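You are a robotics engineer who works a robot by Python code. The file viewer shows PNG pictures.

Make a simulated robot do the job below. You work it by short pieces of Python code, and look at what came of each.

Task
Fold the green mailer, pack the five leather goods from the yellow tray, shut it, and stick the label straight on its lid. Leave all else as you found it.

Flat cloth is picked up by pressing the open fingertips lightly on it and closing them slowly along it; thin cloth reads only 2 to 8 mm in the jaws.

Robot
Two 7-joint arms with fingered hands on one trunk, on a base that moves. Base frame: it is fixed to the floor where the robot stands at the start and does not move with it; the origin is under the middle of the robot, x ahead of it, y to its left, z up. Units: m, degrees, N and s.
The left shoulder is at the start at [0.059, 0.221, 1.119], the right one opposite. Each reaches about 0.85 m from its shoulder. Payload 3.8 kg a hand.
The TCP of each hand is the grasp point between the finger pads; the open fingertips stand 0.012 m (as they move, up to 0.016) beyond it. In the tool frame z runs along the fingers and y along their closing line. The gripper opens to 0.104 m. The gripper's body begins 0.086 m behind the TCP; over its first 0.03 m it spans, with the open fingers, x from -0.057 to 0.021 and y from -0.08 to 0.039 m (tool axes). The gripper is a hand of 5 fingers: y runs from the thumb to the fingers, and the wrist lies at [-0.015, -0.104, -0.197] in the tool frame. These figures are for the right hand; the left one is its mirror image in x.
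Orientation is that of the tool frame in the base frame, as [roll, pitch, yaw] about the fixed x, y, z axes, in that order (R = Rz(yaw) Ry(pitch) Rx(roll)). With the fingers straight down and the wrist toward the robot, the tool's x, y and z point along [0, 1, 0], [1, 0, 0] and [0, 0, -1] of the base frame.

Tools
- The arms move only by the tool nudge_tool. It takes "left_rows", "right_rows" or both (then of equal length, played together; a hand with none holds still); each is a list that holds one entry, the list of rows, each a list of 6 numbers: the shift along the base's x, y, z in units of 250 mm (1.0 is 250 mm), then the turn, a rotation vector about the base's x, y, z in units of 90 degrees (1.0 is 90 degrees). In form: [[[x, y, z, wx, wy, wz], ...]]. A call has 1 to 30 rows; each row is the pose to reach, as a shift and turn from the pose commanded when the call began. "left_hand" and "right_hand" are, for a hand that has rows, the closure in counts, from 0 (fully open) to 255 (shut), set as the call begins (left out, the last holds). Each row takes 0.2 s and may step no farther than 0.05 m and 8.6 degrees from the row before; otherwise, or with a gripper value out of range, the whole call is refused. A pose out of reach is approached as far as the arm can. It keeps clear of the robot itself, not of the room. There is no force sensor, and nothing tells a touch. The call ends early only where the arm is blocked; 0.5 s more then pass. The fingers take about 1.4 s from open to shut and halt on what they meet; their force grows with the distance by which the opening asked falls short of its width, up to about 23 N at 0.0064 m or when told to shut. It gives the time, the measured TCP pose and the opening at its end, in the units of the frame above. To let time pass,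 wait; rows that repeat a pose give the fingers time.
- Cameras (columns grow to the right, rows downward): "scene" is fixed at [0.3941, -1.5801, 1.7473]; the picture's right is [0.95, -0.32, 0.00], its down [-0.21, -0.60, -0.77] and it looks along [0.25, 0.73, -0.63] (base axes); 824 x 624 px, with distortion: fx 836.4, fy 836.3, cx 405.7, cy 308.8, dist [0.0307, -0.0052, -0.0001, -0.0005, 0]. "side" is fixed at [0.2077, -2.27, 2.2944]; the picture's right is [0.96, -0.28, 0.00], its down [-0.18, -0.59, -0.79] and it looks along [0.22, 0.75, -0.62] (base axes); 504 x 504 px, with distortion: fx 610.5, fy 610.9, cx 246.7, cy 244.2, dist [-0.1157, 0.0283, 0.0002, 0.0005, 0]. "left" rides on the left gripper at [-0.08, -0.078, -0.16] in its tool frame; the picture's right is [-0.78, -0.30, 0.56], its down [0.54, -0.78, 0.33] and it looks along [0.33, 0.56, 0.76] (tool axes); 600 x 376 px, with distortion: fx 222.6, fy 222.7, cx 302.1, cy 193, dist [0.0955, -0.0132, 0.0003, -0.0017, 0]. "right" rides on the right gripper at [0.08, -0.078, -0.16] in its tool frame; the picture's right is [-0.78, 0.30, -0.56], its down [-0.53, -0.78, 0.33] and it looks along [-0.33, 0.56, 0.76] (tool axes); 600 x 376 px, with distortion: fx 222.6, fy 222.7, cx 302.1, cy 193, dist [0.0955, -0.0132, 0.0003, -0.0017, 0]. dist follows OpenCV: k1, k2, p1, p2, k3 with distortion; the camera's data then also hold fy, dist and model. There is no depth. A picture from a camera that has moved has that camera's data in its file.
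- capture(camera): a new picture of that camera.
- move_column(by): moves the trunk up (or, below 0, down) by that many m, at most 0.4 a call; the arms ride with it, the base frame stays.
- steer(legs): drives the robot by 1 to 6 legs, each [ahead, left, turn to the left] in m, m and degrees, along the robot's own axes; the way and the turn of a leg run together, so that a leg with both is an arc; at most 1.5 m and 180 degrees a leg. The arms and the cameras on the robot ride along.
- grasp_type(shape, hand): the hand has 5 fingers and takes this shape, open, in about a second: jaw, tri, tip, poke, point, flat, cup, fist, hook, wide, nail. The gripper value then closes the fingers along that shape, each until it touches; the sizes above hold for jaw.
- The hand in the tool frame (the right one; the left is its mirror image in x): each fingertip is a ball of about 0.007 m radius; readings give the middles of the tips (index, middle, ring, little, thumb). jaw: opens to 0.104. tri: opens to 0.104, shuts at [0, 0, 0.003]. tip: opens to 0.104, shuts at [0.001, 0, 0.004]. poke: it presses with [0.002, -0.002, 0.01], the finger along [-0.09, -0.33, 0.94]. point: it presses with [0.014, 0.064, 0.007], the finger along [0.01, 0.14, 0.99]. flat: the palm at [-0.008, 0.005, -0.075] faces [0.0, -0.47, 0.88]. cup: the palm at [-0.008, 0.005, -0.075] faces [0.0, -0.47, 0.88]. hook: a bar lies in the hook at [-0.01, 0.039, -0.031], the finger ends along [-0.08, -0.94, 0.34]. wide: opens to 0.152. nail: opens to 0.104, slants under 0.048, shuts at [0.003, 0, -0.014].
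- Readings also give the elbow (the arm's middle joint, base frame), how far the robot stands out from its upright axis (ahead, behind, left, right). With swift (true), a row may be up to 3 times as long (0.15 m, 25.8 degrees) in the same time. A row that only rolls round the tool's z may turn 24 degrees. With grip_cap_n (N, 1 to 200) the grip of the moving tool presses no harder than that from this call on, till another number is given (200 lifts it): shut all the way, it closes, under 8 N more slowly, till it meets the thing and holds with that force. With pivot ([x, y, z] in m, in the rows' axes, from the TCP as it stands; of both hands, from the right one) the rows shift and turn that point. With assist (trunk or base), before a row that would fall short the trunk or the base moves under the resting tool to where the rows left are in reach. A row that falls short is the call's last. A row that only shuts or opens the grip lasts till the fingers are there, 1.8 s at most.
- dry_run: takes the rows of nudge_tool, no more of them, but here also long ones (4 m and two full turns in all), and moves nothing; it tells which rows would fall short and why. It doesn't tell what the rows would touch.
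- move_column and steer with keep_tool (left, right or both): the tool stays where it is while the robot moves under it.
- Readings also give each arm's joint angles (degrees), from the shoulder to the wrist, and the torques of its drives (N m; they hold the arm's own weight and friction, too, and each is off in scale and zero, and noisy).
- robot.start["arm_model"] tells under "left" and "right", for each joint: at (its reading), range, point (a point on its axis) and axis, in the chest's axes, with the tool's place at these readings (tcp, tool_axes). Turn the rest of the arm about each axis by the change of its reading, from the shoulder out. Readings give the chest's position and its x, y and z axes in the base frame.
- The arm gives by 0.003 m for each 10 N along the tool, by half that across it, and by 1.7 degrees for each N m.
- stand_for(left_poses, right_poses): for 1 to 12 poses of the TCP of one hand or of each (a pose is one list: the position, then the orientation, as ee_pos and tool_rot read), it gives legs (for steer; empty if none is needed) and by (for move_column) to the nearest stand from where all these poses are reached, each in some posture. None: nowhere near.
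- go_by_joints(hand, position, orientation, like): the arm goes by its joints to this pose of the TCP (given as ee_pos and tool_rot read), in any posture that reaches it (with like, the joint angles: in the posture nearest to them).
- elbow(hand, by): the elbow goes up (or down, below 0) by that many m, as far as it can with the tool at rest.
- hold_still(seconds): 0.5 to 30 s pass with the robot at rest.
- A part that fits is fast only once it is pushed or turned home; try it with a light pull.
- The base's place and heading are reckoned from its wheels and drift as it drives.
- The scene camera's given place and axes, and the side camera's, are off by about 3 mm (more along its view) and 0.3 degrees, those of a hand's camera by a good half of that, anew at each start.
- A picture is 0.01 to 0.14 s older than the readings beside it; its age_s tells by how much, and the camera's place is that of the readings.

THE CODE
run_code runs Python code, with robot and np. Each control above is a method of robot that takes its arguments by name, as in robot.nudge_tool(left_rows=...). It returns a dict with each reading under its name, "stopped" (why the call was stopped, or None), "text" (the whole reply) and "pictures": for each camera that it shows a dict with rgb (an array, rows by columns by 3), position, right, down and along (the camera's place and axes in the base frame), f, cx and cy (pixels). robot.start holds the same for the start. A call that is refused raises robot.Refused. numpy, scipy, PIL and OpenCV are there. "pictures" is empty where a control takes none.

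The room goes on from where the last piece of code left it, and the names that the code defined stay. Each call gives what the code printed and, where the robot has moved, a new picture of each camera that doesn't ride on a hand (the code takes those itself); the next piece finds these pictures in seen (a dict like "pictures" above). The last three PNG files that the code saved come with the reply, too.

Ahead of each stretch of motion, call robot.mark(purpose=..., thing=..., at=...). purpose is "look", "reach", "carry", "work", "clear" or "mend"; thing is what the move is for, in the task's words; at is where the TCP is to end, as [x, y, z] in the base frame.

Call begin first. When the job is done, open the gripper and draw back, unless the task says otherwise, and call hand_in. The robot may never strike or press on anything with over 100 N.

Request:
begin()

```text
The code runs in /workdir/runs/start0.
t: 0.0
left_ee_pos: [0.4943, -0.0512, 1.016]
left_tool_rot: [180.0, 0.0, 90.1]
left_finger_gap: 0.104
left_shape: jaw
left_fingertips: [[-0.0063, 0.0579, 0.0026], [0.0108, 0.0593, 0.004], [0.028, 0.0604, 0.0008], [0.0431, 0.0568, -0.0193], [0.0005, -0.0598, 0.002]]
left_joint angles: [80.0, 7.7, -55.6, 103.9, 34.3, -114.2, 64.9]
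left_joint torques: [8.87, -0.56, 4.98, 1.87, -0.78, 0.65, 0.13]
left_elbow: [0.3406, 0.2352, 1.0351]
right_ee_pos: [0.3558, -0.4826, 0.9586]
right_tool_rot: [179.9, 0.0, 90.0]
right_finger_gap: 0.1039
right_shape: jaw
right_fingertips: [[0.0065, 0.0578, 0.0029], [-0.0113, 0.0582, 0.0049], [-0.0282, 0.0587, -0.0007], [-0.0427, 0.0571, -0.0191], [0.0006, -0.0595, 0.0016]]
right_joint angles: [30.3, 146.5, -52.3, 125.4, -17.4, 18.8, 137.4]
right_joint torques: [1.07, 10.43, 4.98, -4.68, -0.01, -0.63, 0.01]
right_elbow: [-0.0064, -0.4012, 1.3418]
trunk travel left (down, up): [-0.2, 0.256]
robot x, y, heading: [0.0001, -0.0021, 0.2]
stands out: [0.571, 0.316, 0.303, 0.55]
chest position: [0.0212, -0.0015, 1.1257]
chest axes: [[0.9851, 0.0, -0.1721], [0.0, 1.0, 0.0001], [0.1721, -0.0001, 0.9851]]
at 0 s; pictures: scene, side
```

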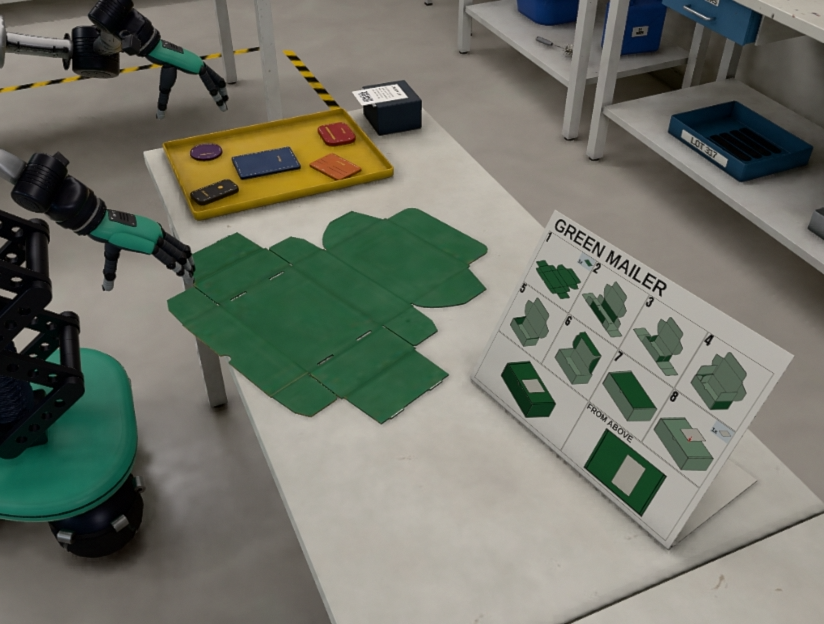

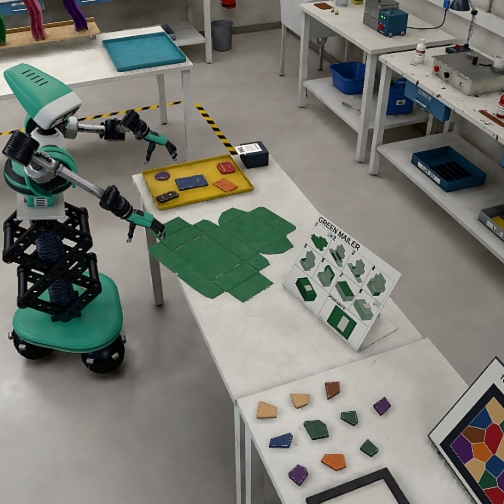

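```python
import cv2, json, os
from PIL import Image
print(robot.start.keys())
for k,v in robot.start.items():
    if k not in ('pictures','text'): print(k, v)
P=robot.start['pictures']
for k in P: print(k,{a:b for a,b in P[k].items() if a!='rgb'})
def crop(img,x0,y0,x1,y1,s,name):
    im=Image.fromarray(img[y0:y1,x0:x1]).resize((int((x1-x0)*s),int((y1-y0)*s)),Image.LANCZOS); im.save(name)
sc=P['scene']['rgb']
crop(sc,460,200,810,560,4,'a.png')
crop(sc,150,190,500,430,4,'b.png')
crop(sc,140,60,440,230,5,'c.png')
print([m for m in dir(robot) if not m.startswith('_')])
```

```text
dict_keys(['stopped', 'text', 't', 'left_ee_pos', 'left_tool_rot', 'left_finger_gap', 'left_shape', 'left_fingertips', 'left_joint angles', 'left_joint torques', 'left_elbow', 'right_ee_pos', 'right_tool_rot', 'right_finger_gap', 'right_shape', 'right_fingertips', 'right_joint angles', 'right_joint torques', 'right_elbow', 'trunk travel left (down, up)', 'robot x, y, heading', 'stands out', 'chest position', 'chest axes', 'pictures', 'arm_model'])
stopped None
t 0.0
left_ee_pos [0.4943, -0.0512, 1.016]
left_tool_rot [180.0, 0.0, 90.1]
left_finger_gap 0.104
left_shape jaw
left_fingertips [[-0.0063, 0.0579, 0.0026], [0.0108, 0.0593, 0.004], [0.028, 0.0604, 0.0008], [0.0431, 0.0568, -0.0193], [0.0005, -0.0598, 0.002]]
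left_joint angles [80.0, 7.7, -55.6, 103.9, 34.3, -114.2, 64.9]
left_joint torques [8.87, -0.56, 4.98, 1.87, -0.78, 0.65, 0.13]
left_elbow [0.3406, 0.2352, 1.0351]
right_ee_pos [0.3558, -0.4826, 0.9586]
right_tool_rot [179.9, 0.0, 90.0]
right_finger_gap 0.1039
right_shape jaw
right_fingertips [[0.0065, 0.0578, 0.0029], [-0.0113, 0.0582, 0.0049], [-0.0282, 0.0587, -0.0007], [-0.0427, 0.0571, -0.0191], [0.0006, -0.0595, 0.0016]]
right_joint angles [30.3, 146.5, -52.3, 125.4, -17.4, 18.8, 137.4]
right_joint torques [1.07, 10.43, 4.98, -4.68, -0.01, -0.63, 0.01]
right_elbow [-0.0064, -0.4012, 1.3418]
trunk travel left (down, up) [-0.2, 0.256]
robot x, y, heading [0.0001, -0.0021, 0.2]
stands out [0.571, 0.316, 0.303, 0.55]
chest position [0.0212, -0.0015, 1.1257]
chest axes [[0.9851, 0.0, -0.1721], [0.0, 1.0, 0.0001], [0.1721, -0.0001, 0.9851]]
arm_model {'left': {'at': [79.98, 7.71, -55.63, 103.93, 34.27, -114.17, 64.9], 'range': [[-66.0, 170.0], [-23.0, 147.0], [-147.0, 147.0], [2.0, 144.0], [-164.0, 164.0], [-115.0, 115.0], [-172.0, 172.0]], 'point': [[0.0397, 0.1522, 0.0002], [0.0397, 0.2212, 0.0002], [0.1252, 0.233, -0.0149], [0.3308, 0.2362, -0.0342], [0.3568, 0.1475, 0.0237], [0.3492, -0.0367, 0.1491], [0.3894, -0.0367, 0.1115]], 'axis': [[0.0, -1.0, 0.0001], [0.1738, 0.0001, 0.9848], [-0.9759, -0.1342, 0.1722], [-0.0688, -0.5595, -0.826], [0.0338, 0.8262, -0.5624], [-0.6183, -0.4248, -0.6613], [-0.7302, -0.0007, 0.6832]], 'slides': [False, False, False, False, False, False, False], 'tcp': [0.4861, -0.0516, -0.0272], 'tool_axes': [[-0.001, 1.0, -0.0001], [0.9851, 0.001, 0.172], [0.172, 0.0001, -0.9851]]}, 'right': {'at': [30.29, 146.51, -52.33, 125.41, -17.43, 18.82, 137.36], 'range': [[-66.0, 170.0], [-23.0, 147.0], [-147.0, 147.0], [2.0, 144.0], [-164.0, 164.0], [-115.0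, 115.0], [-172.0, 172.0]], 'point': [[0.0397, -0.152, 0.0002], [0.0397, -0.221, 0.0002], [0.0028, -0.2693, 0.0633], [-0.0611, -0.4016, 0.2085], [0.0312, -0.4491, 0.175], [0.2215, -0.4978, 0.0695], [0.2617, -0.4978, 0.0319]], 'axis': [[0.0, -1.0, 0.0001], [-0.8634, 0.0, -0.5046], [-0.4208, -0.5517, 0.7201], [0.5133, 0.5097, 0.6905], [0.8534, -0.2184, -0.4733], [0.4626, 0.7356, 0.4949], [0.7303, 0.0002, -0.6831]], 'slides': [False, False, False, False, False, False, False], 'tcp': [0.3584, -0.4828, -0.1069], 'tool_axes': [[-0.0002, 1.0, 0.0001], [0.9851, 0.0002, 0.1722], [0.1722, 0.0002, -0.9851]]}}
scene {'position': array([ 0.3941, -1.5801,  1.7473]), 'right': array([ 0.946, -0.324,  0.   ]), 'down': array([-0.2057, -0.6007, -0.7726]), 'along': array([ 0.2503,  0.7309, -0.6349]), 'f': 836.4, 'cx': 405.7, 'cy': 308.8, 'fy': 836.3, 'dist': array([ 0.0307, -0.0052, -0.0001, -0.0005,  0.    ]), 'model': 'radial', 'age_s': 0.037}
right {'position': array([ 0.2777, -0.4041,  1.1195]), 'right': array([ 0.298 , -0.7757,  0.5563]), 'down': array([-0.7766, -0.5359, -0.3313]), 'along': array([ 0.5552, -0.3333, -0.762 ]), 'f': 222.6, 'cx': 302.1, 'cy': 193.0, 'fy': 222.7, 'dist': array([ 0.0955, -0.0132,  0.0003, -0.0017,  0.    ]), 'model': 'radial', 'age_s': 0.019}
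left {'position': array([ 0.4187, -0.1307,  1.1755]), 'right': array([-0.2956, -0.7768, -0.556 ]), 'down': array([-0.7776,  0.5338, -0.3323]), 'along': array([ 0.555 ,  0.334 , -0.7618]), 'f': 222.6, 'cx': 302.1, 'cy': 193.0, 'fy': 222.7, 'dist': array([ 0.0955, -0.0132,  0.0003, -0.0017,  0.    ]), 'model': 'radial', 'age_s': 0.029}
side {'position': array([ 0.2077, -2.27  ,  2.2944]), 'right': array([ 0.9586, -0.2848,  0.    ]), 'down': array([-0.1756, -0.5912, -0.7872]), 'along': array([ 0.2242,  0.7546, -0.6167]), 'f': 610.5, 'cx': 246.7, 'cy': 244.2, 'fy': 610.9, 'dist': array([-0.1157,  0.0283,  0.0002,  0.0005,  0.    ]), 'model': 'radial', 'age_s': 0.034}
['Refused', 'start']
at 0 s; pictures: a.png, b.png, c.png
```

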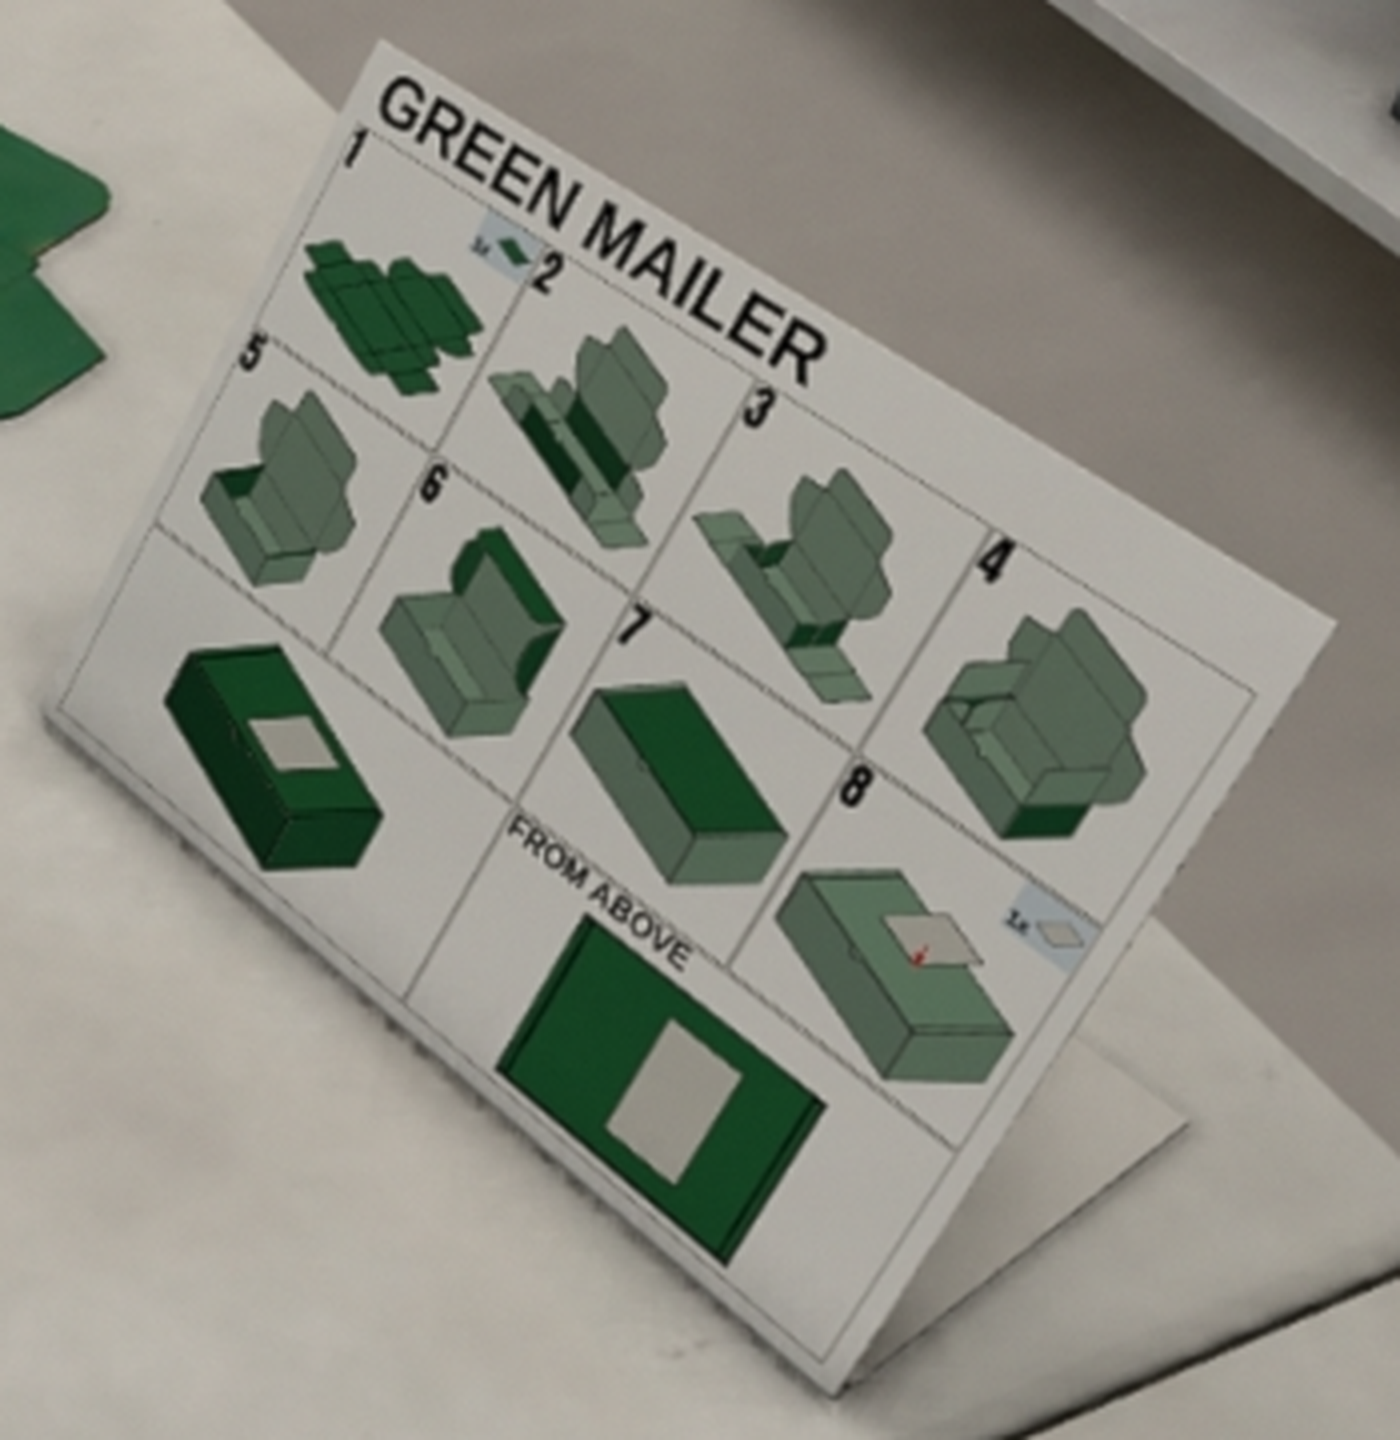

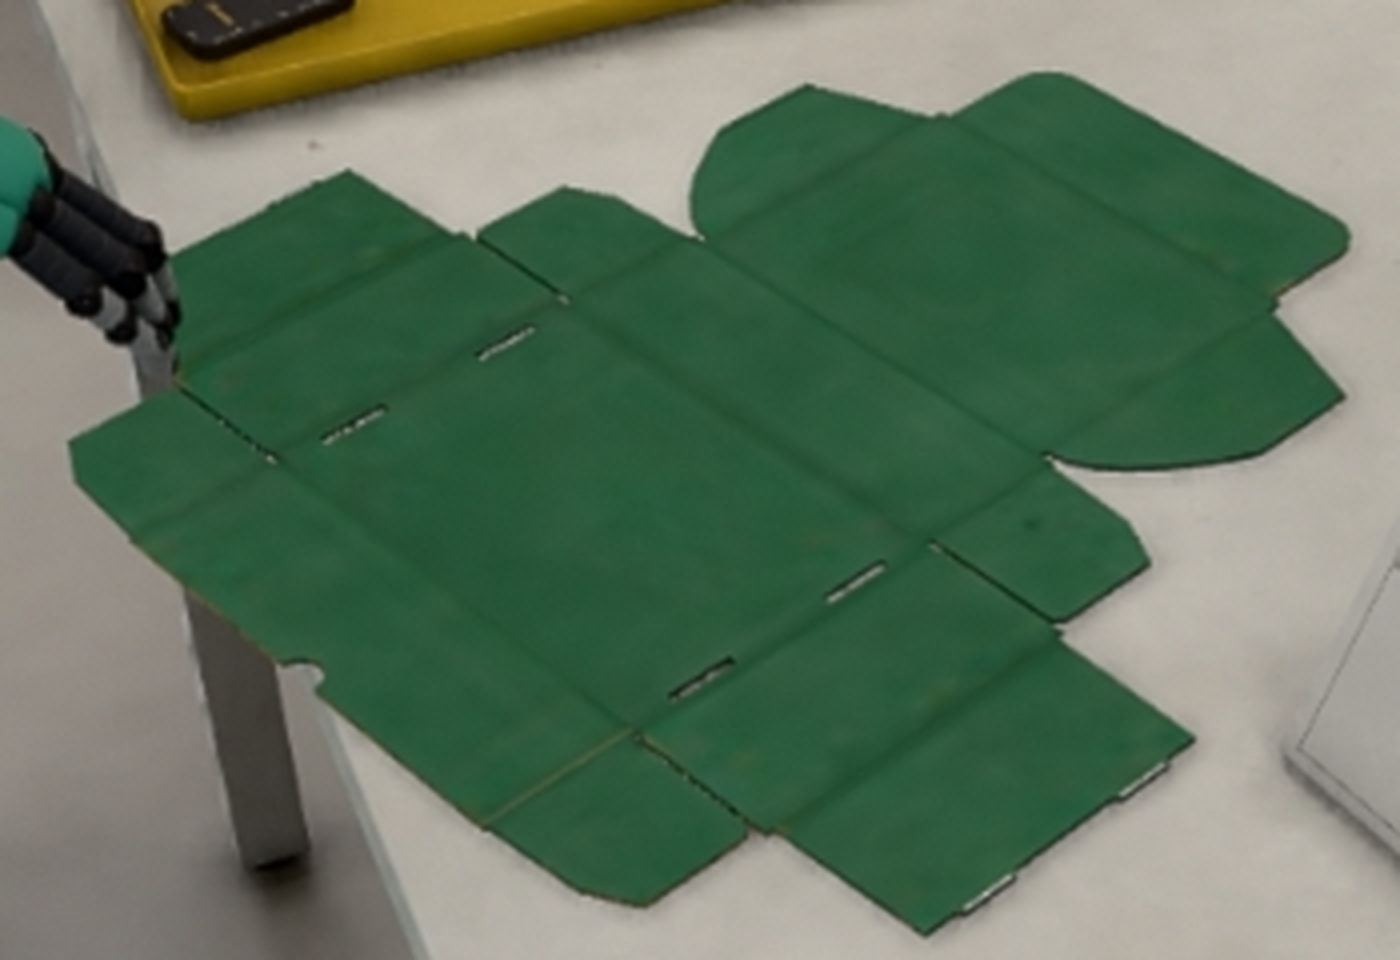

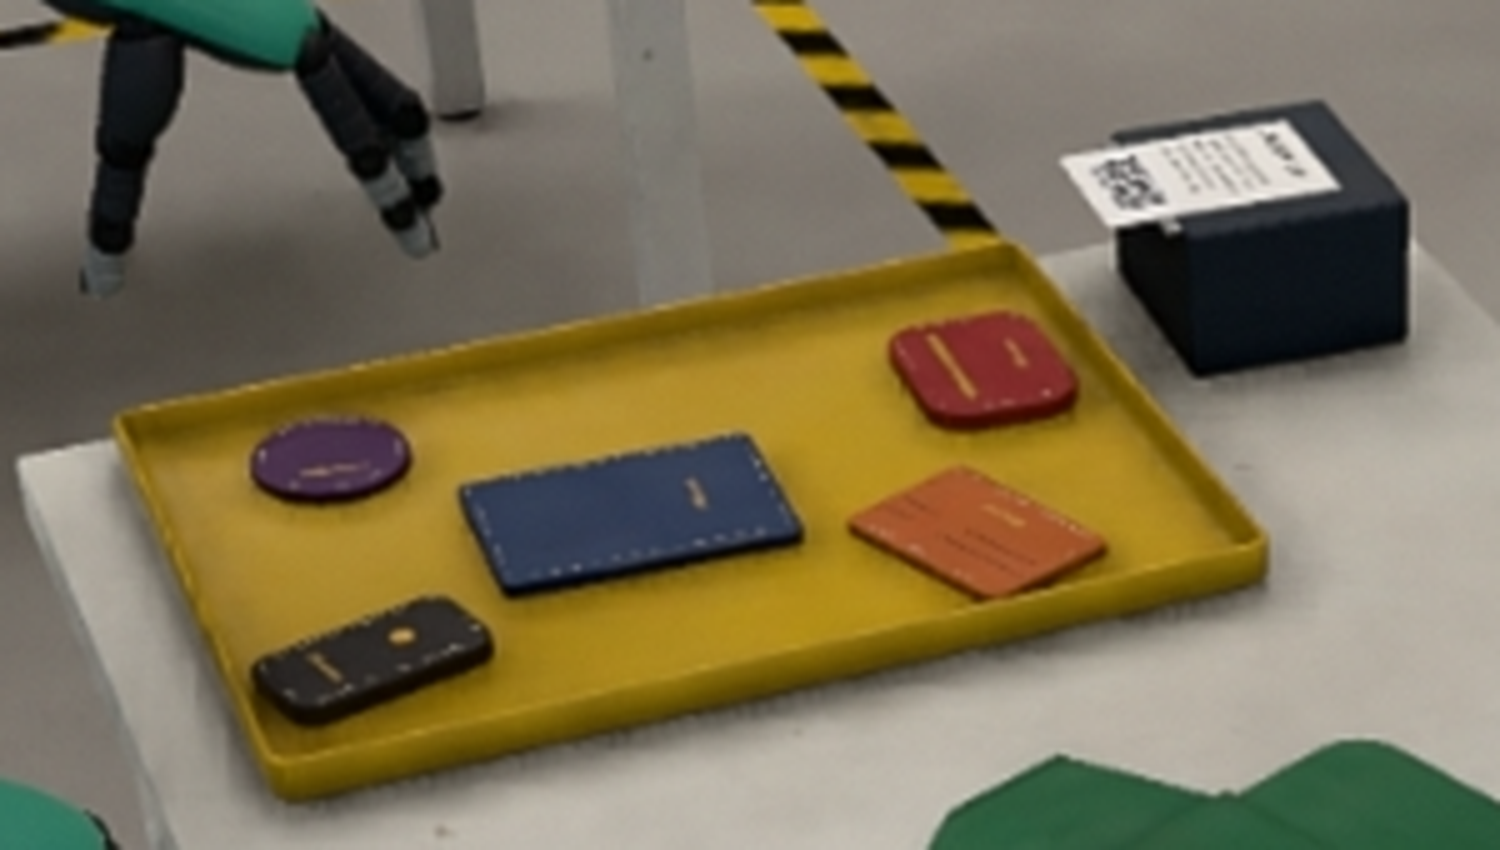

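```python
crop(P['right']['rgb'],0,0,600,376,2.4,'a.png')
crop(P['left']['rgb'],0,0,600,376,2.4,'b.png')
crop(P['side']['rgb'],100,110,420,370,4.5,'c.png')
```

```text
at 0 s; pictures: a.png, b.png, c.png
```

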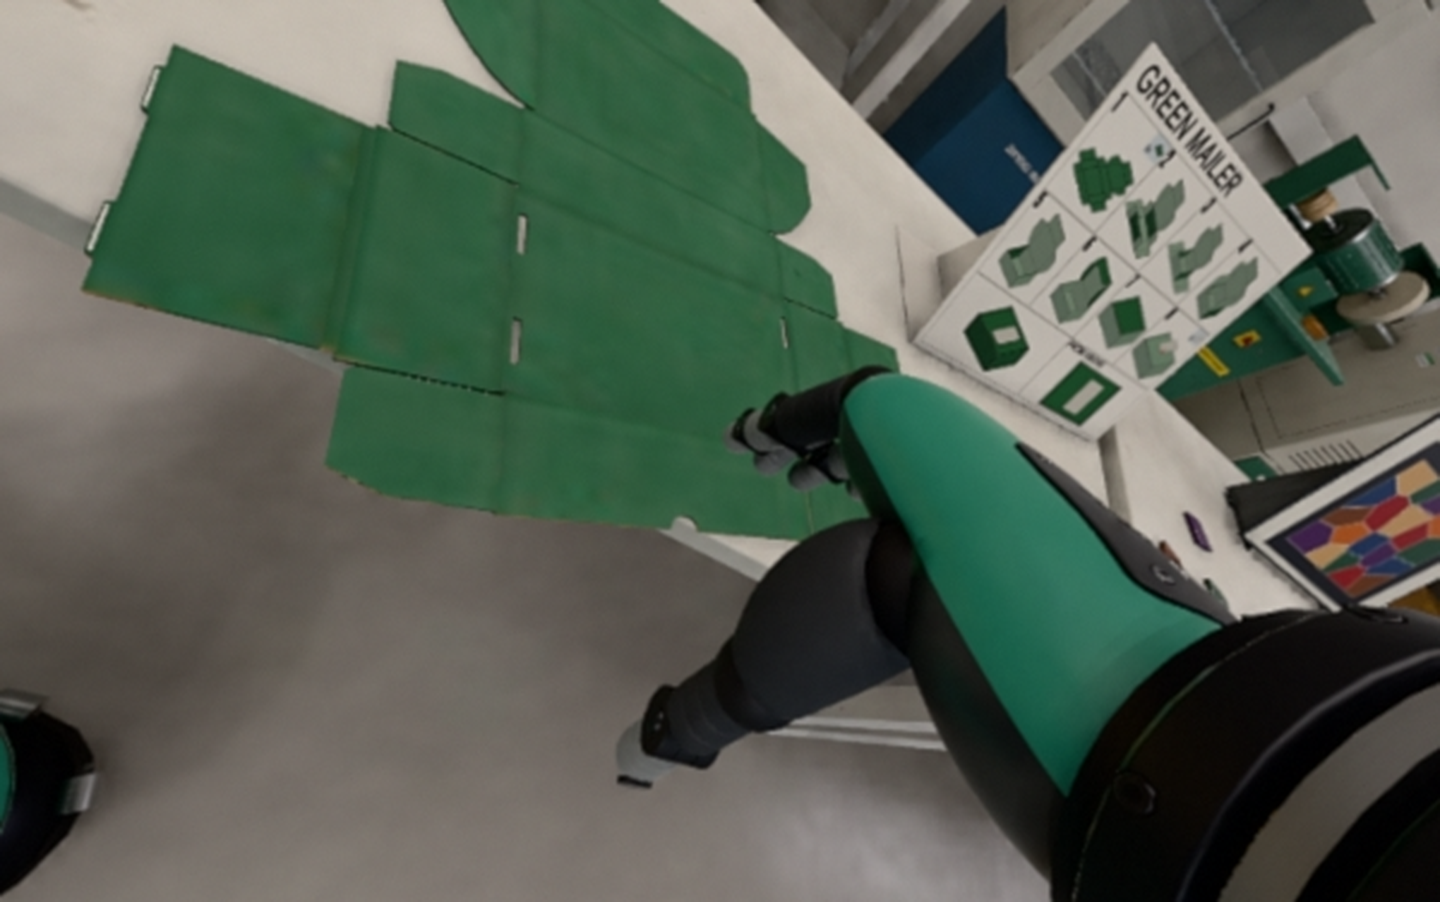

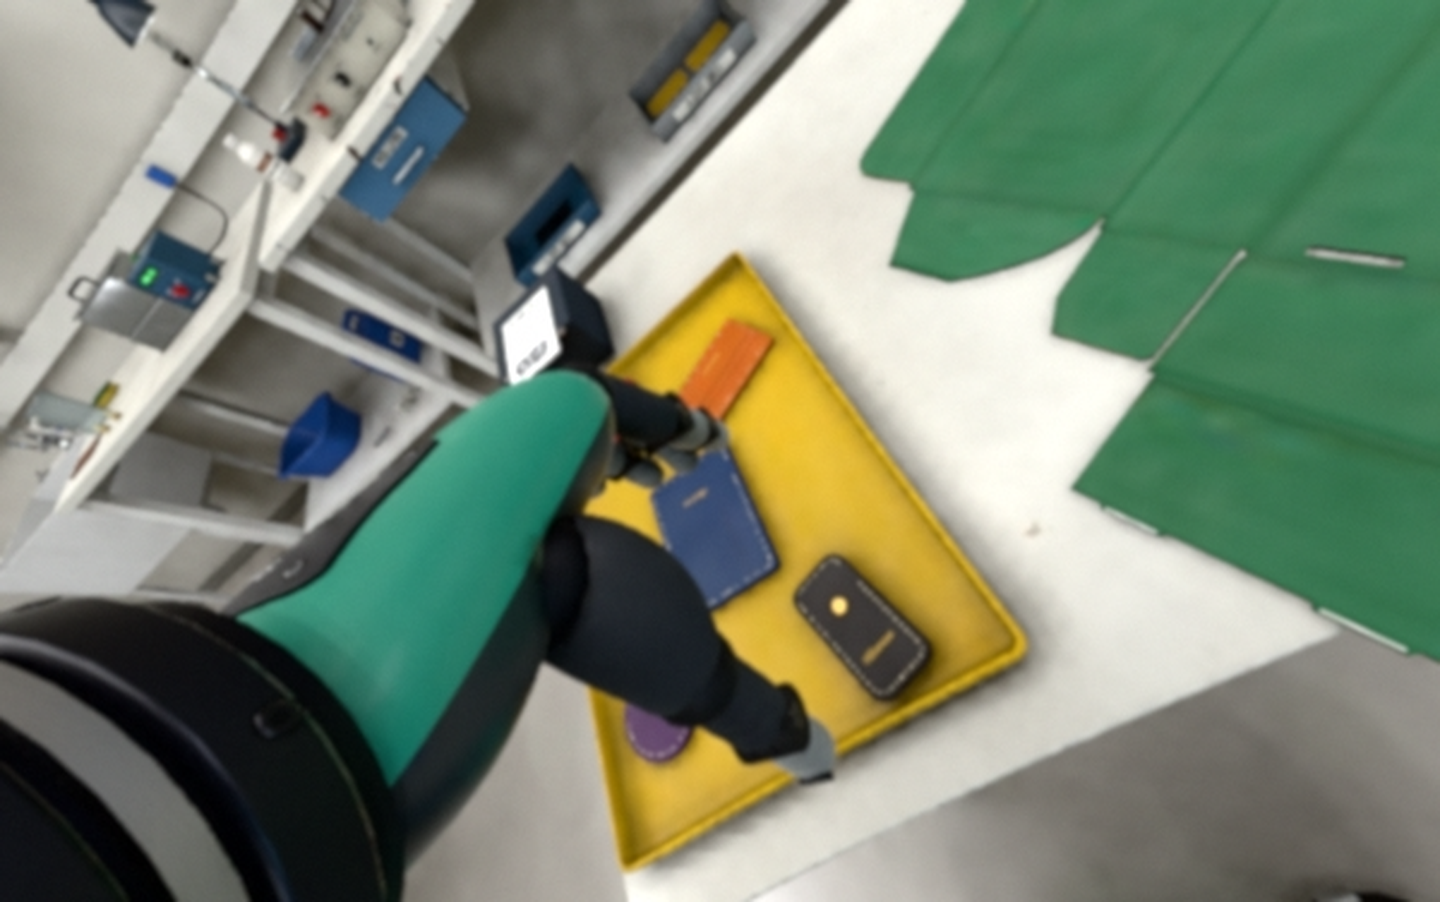

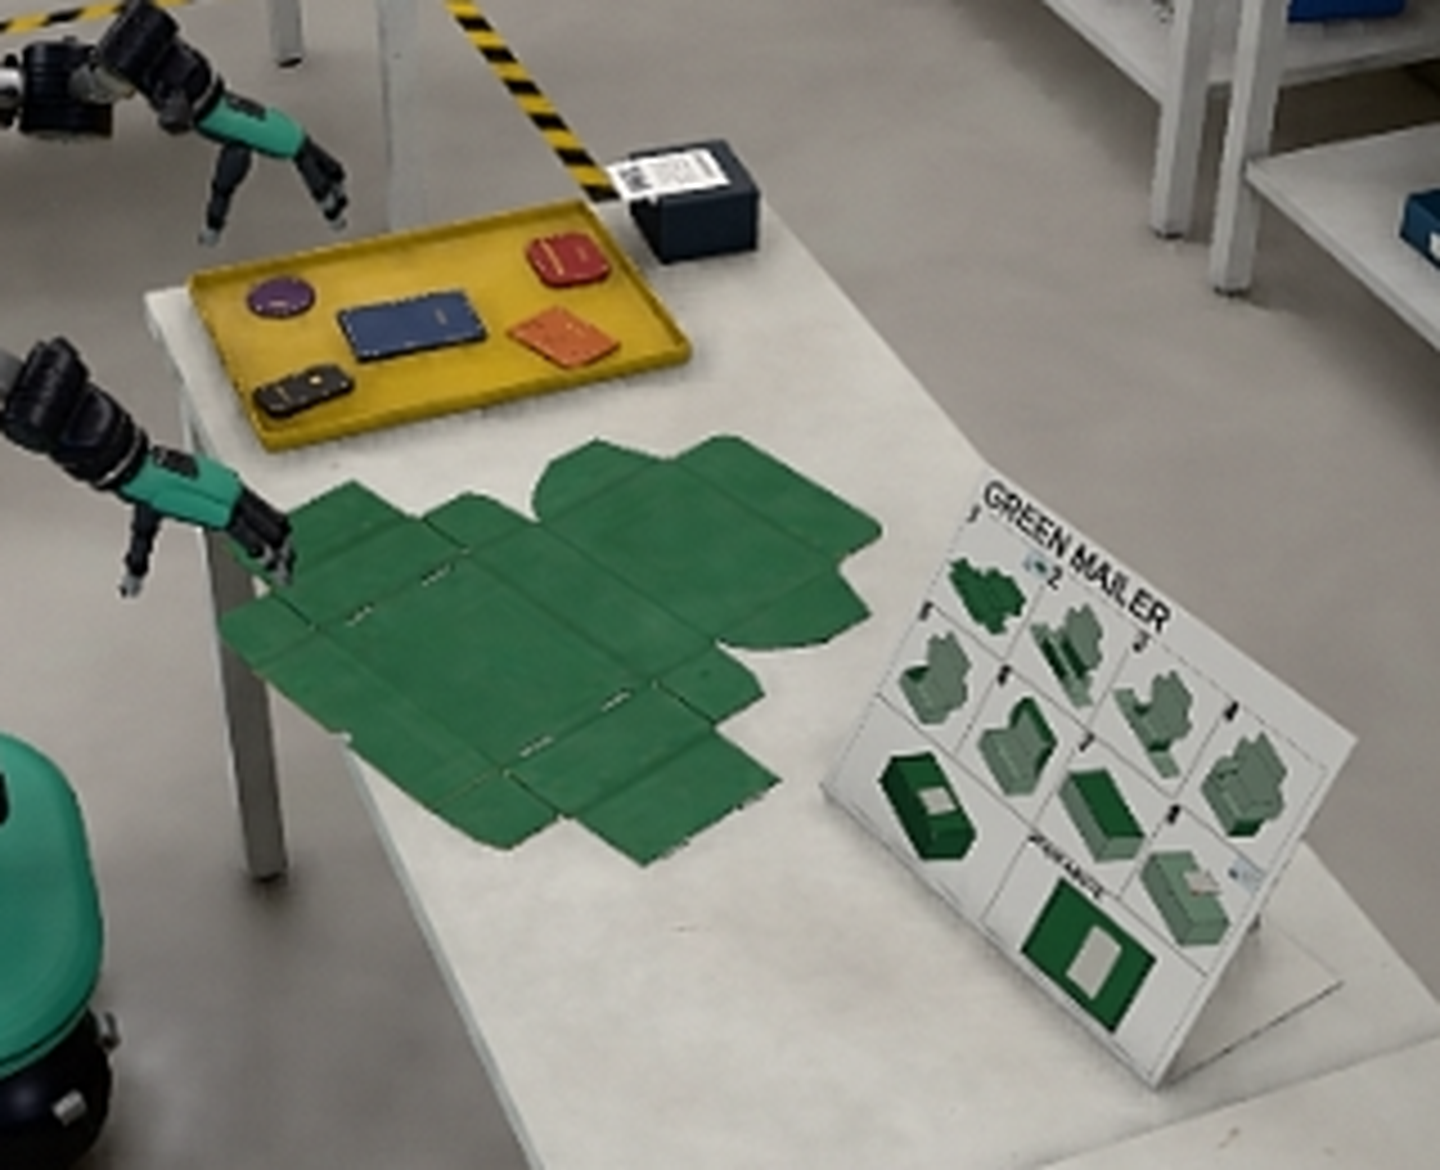

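```python
src='''
import numpy as np, cv2
from PIL import Image, ImageDraw
from scipy.spatial.transform import Rotation as Rot
def Kof(c): return np.array([[c['f'],0,c['cx']],[0,c.get('fy',c['f']),c['cy']],[0,0,1.]])
def Rof(c):
    R=np.array([c['right'],c['down'],c['along']],float)
    u,s,vt=np.linalg.svd(R); return u@vt
def proj(c,pts):
    pts=np.atleast_2d(np.array(pts,float)); q=(pts-c['position'])@Rof(c).T
    x=q[:,0]/q[:,2]; y=q[:,1]/q[:,2]; k1,k2,p1,p2,k3=c['dist']; r2=x*x+y*y
    d=1+k1*r2+k2*r2*r2+k3*r2**3
    xd=x*d+2*p1*x*y+p2*(r2+2*x*x); yd=y*d+p1*(r2+2*y*y)+2*p2*x*y
    out=np.stack([c['f']*xd+c['cx'],c.get('fy',c['f'])*yd+c['cy']],1)
    out[(q[:,2]<=0.005)|(r2>4.5)]=np.nan
    return out
def ray(c,uv):
    uv=np.array(uv,float).reshape(-1,1,2)
    n=cv2.undistortPointsIter(uv,Kof(c),np.array(c['dist'],float),None,None,(cv2.TERM_CRITERIA_COUNT|cv2.TERM_CRITERIA_EPS,60,1e-9)).reshape(-1,2)
    d=np.c_[n,np.ones(len(n))]@Rof(c); return d/np.linalg.norm(d,axis=1)[:,None]
def onz(c,uv,z):
    d=ray(c,uv); t=(z-c['position'][2])/d[:,2]; return c['position']+d*t[:,None]
def tri(obs):
    A=np.zeros((3,3)); b=np.zeros(3)
    for c,uv in obs:
        d=ray(c,uv)[0]; M=np.eye(3)-np.outer(d,d); A+=M; b+=M@c['position']
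    p=np.linalg.solve(A,b)
    return p,[np.round(proj(c,p)[0]-uv,1) for c,uv in obs]
def crop(img,x0,y0,x1,y1,s,name):
    im=Image.fromarray(img[y0:y1,x0:x1]).resize((int((x1-x0)*s),int((y1-y0)*s)),Image.LANCZOS); im.save(name); return im
def unc(u,v,x0,y0,s): return ((u+.5)/s-.5+x0,(v+.5)/s-.5+y0)
def ortho(c,x0,x1,y0,y1,z,res=0.0005,T=None):
    # picture: up = +x, left = +y
    xs=np.arange(x1,x0,-res); ys=np.arange(y1,y0,-res)
    X,Y=np.meshgrid(xs,ys,indexing='ij'); pts=np.stack([X.ravel(),Y.ravel(),np.full(X.size,z)],1)
    if T is not None: pts=pts@T[:3,:3].T+T[:3,3]
    uv=np.nan_to_num(proj(c,pts),nan=-10).astype(np.float32).reshape(X.shape+(2,))
    return cv2.remap(c['rgb'],uv[...,0],uv[...,1],cv2.INTER_CUBIC)
def grid(img,x0,x1,y0,y1,res,step=0.05,col=(255,255,0)):
    img=img.copy(); ov=img.copy()
    for x in np.arange(np.ceil(x0/step)*step,x1,step):
        r=int(round((x1-x)/res)); cv2.line(ov,(0,r),(img.shape[1],r),col,1); cv2.putText(img,'%.2f'%x,(2,r-2),0,0.45,(255,0,0),1); cv2.putText(ov,'%.2f'%x,(2,r-2),0,0.45,(255,0,0),1)
    for y in np.arange(np.ceil(y0/step)*step,y1,step):
        r=int(round((y1-y)/res)); cv2.line(ov,(r,0),(r,img.shape[0]),col,1); cv2.putText(img,'%.2f'%y,(r+2,12),0,0.45,(255,0,0),1); cv2.putText(ov,'%.2f'%y,(r+2,12),0,0.45,(255,0,0),1)
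    return cv2.addWeighted(img,0.7,ov,0.3,0)
def save(img,name): Image.fromarray(img).save(name)
'''
open('u1.py','w').write(src); exec(src)
np.set_printoptions(precision=4,suppress=True,linewidth=160)
S,SD,L,R=P['scene'],P['side'],P['left'],P['right']
b=lambda u,v:unc(u,v,150,190,4); h=lambda u,v:unc(u,v,0,0,2.4); s=lambda u,v:unc(u,v,100,110,4.5)
pts={'inner L back corner':[(S,b(350,171)),(R,h(175,45)),(L,h(1073,488)),(SD,s(353,481))],
'slot LB':[(S,b(505,343)),(R,h(522,234)),(L,h(1355,257))],
'slot LF':[(S,b(353,424)),(R,h(516,341))],
'ear LB':[(S,b(565,186)),(R,h(398,61)),(L,h(1052,332))],
'ear LF':[(S,b(69,440)),(R,h(327,465))],
'notch lid L':[(S,b(702,238)),(R,h(525,107)),(L,h(1102,222))],
'wing L':[(S,b(808,85)),(L,h(890,265))],
'slot RB':[(S,b(856,582)),(R,h(784,333))],
}
for k,o in pts.items(): print(k,*tri(o))
```

```text
inner L back corner [ 0.5265 -0.1742  0.8065] [array([1.7, 3.2]), array([ 0.1, -0.4]), array([1.2, 1. ]), array([-0.4, -1.6])]
slot LB [ 0.5675 -0.3349  0.8102] [array([0.4, 1.2]), array([-0.8, -2.3]), array([ 2.6, -0. ])]
slot LF [ 0.4888 -0.3742  0.8133] [array([-0.6,  0.7]), array([ 0.2, -1.1])]
ear LB [ 0.6212 -0.2224  0.8116] [array([0.1, 1.7]), array([-1.2, -3.8]), array([1. , 0.1])]
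ear LF [ 0.3683 -0.3466  0.8155] [array([-0.4,  0.3]), array([ 0.3, -0.8])]
notch lid L [ 0.673  -0.2837  0.8098] [array([-0.5,  1.7]), array([ 0.3, -2.5]), array([0. , 0.4])]
wing L [ 0.7575 -0.173   0.8135] [array([-0.7,  0.9]), array([-0.9, -0.8])]
slot RB [ 0.6706 -0.5472  0.8091] [array([-1. ,  1.7]), array([ 0.4, -1.5])]
at 0 s; pictures: none, as the robot has not moved
```

```python
ex=(0.3,1.05,-0.85,0.25); res=0.0008
for n,c in (('a',S),('b',R),('c',L)):
    save(grid(ortho(c,*ex,0.810,res),*ex,res),n+'.png')
```

```text
at 0 s; pictures: a.png, b.png, c.png
```

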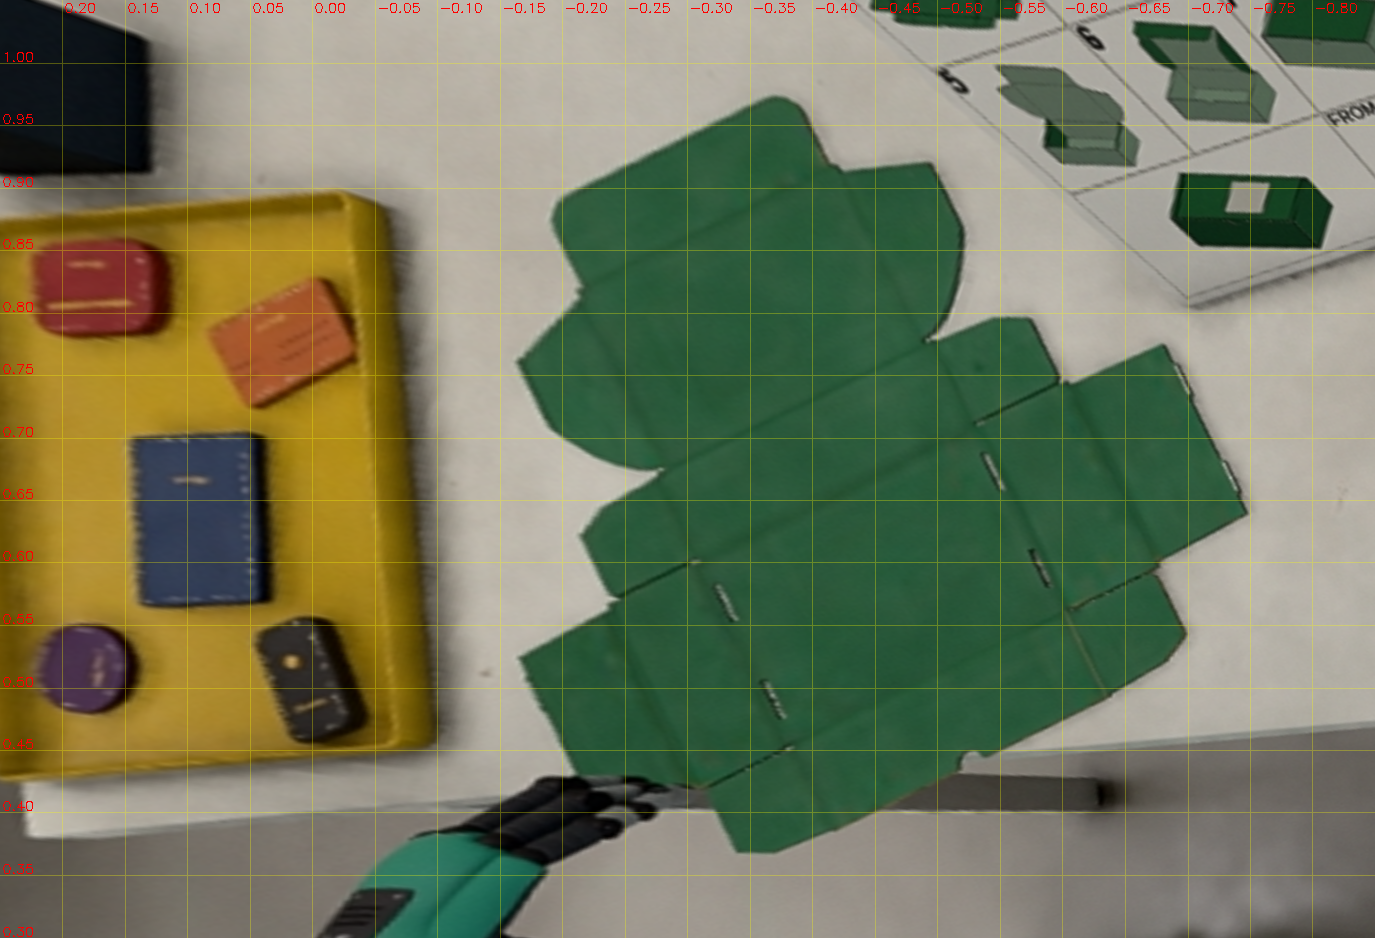

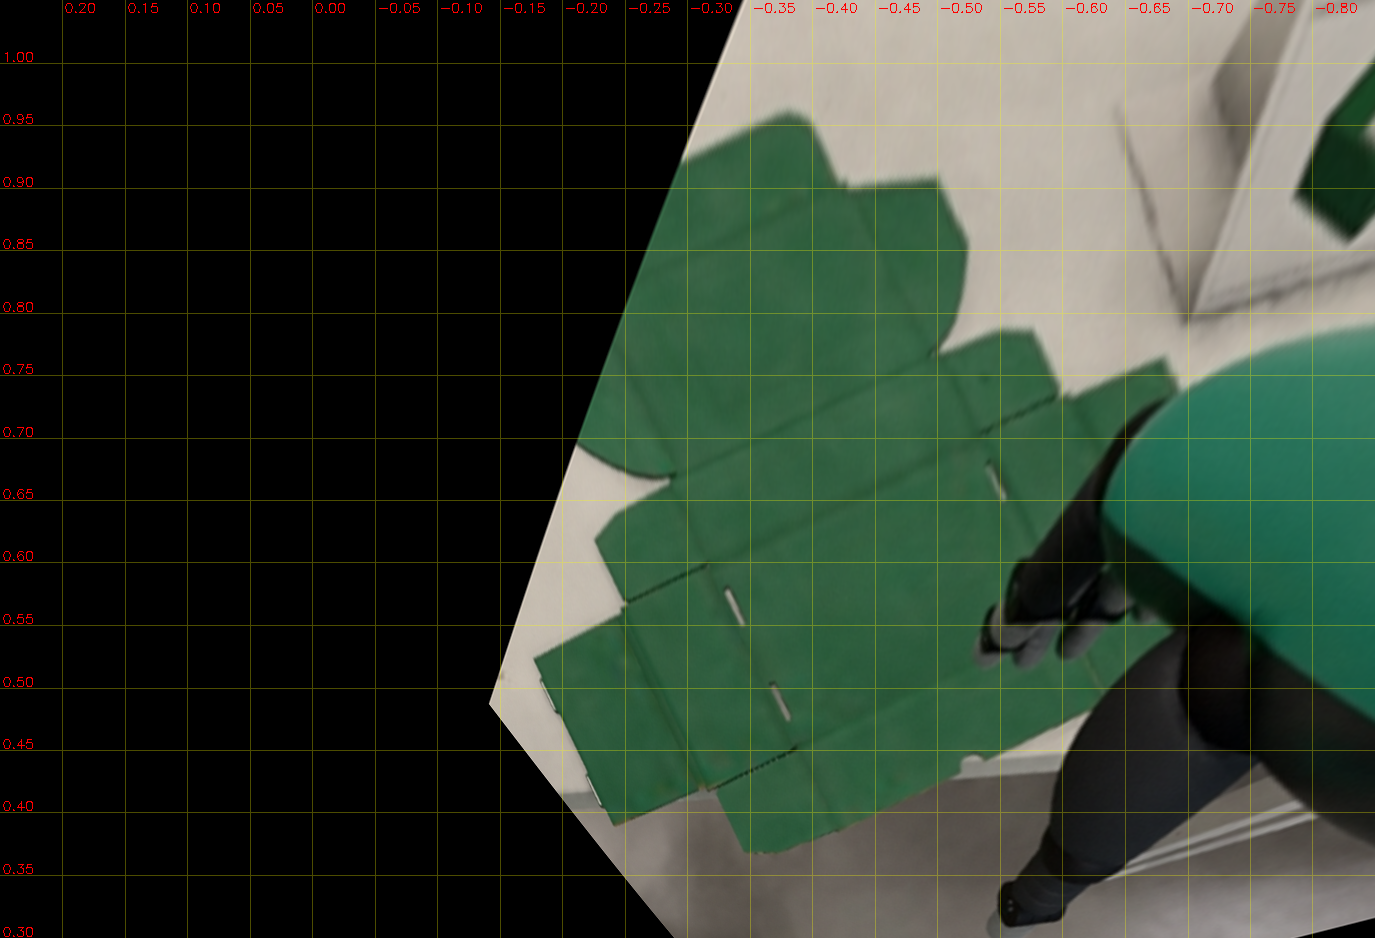

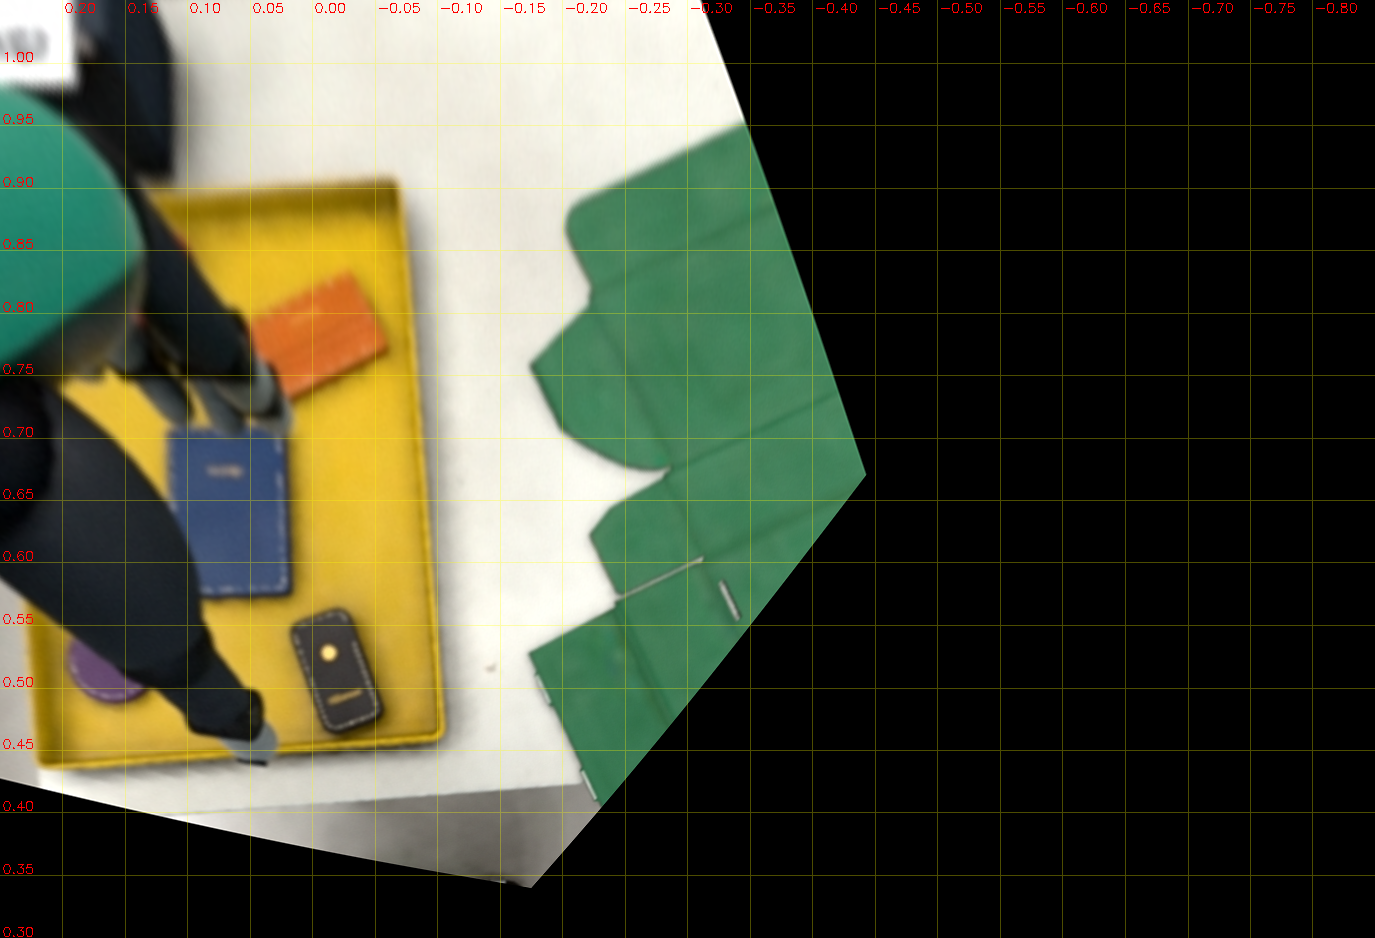

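```python
def Tz(x,y,z,deg):
    T=np.eye(4); T[:3,:3]=Rot.from_euler('z',deg,degrees=True).as_matrix(); T[:3,3]=[x,y,z]; return T
T0=Tz(0.582,-0.457,0.810,26.2)
ex=(-0.18,0.41,-0.31,0.31); res=0.00045
def enh(im,lo=50,hi=135):
    g=im[...,1].astype(float); return np.repeat(np.clip((g-lo)/(hi-lo)*255,0,255).astype(np.uint8)[...,None],3,2)
save(grid(enh(ortho(S,*ex,0,res,T0),60,115),*ex,res),'a.png')
save(grid(enh(ortho(R,*ex,0,res,T0),60,125),*ex,res),'b.png')
```

```text
at 0 s; pictures: a.png, b.png
```

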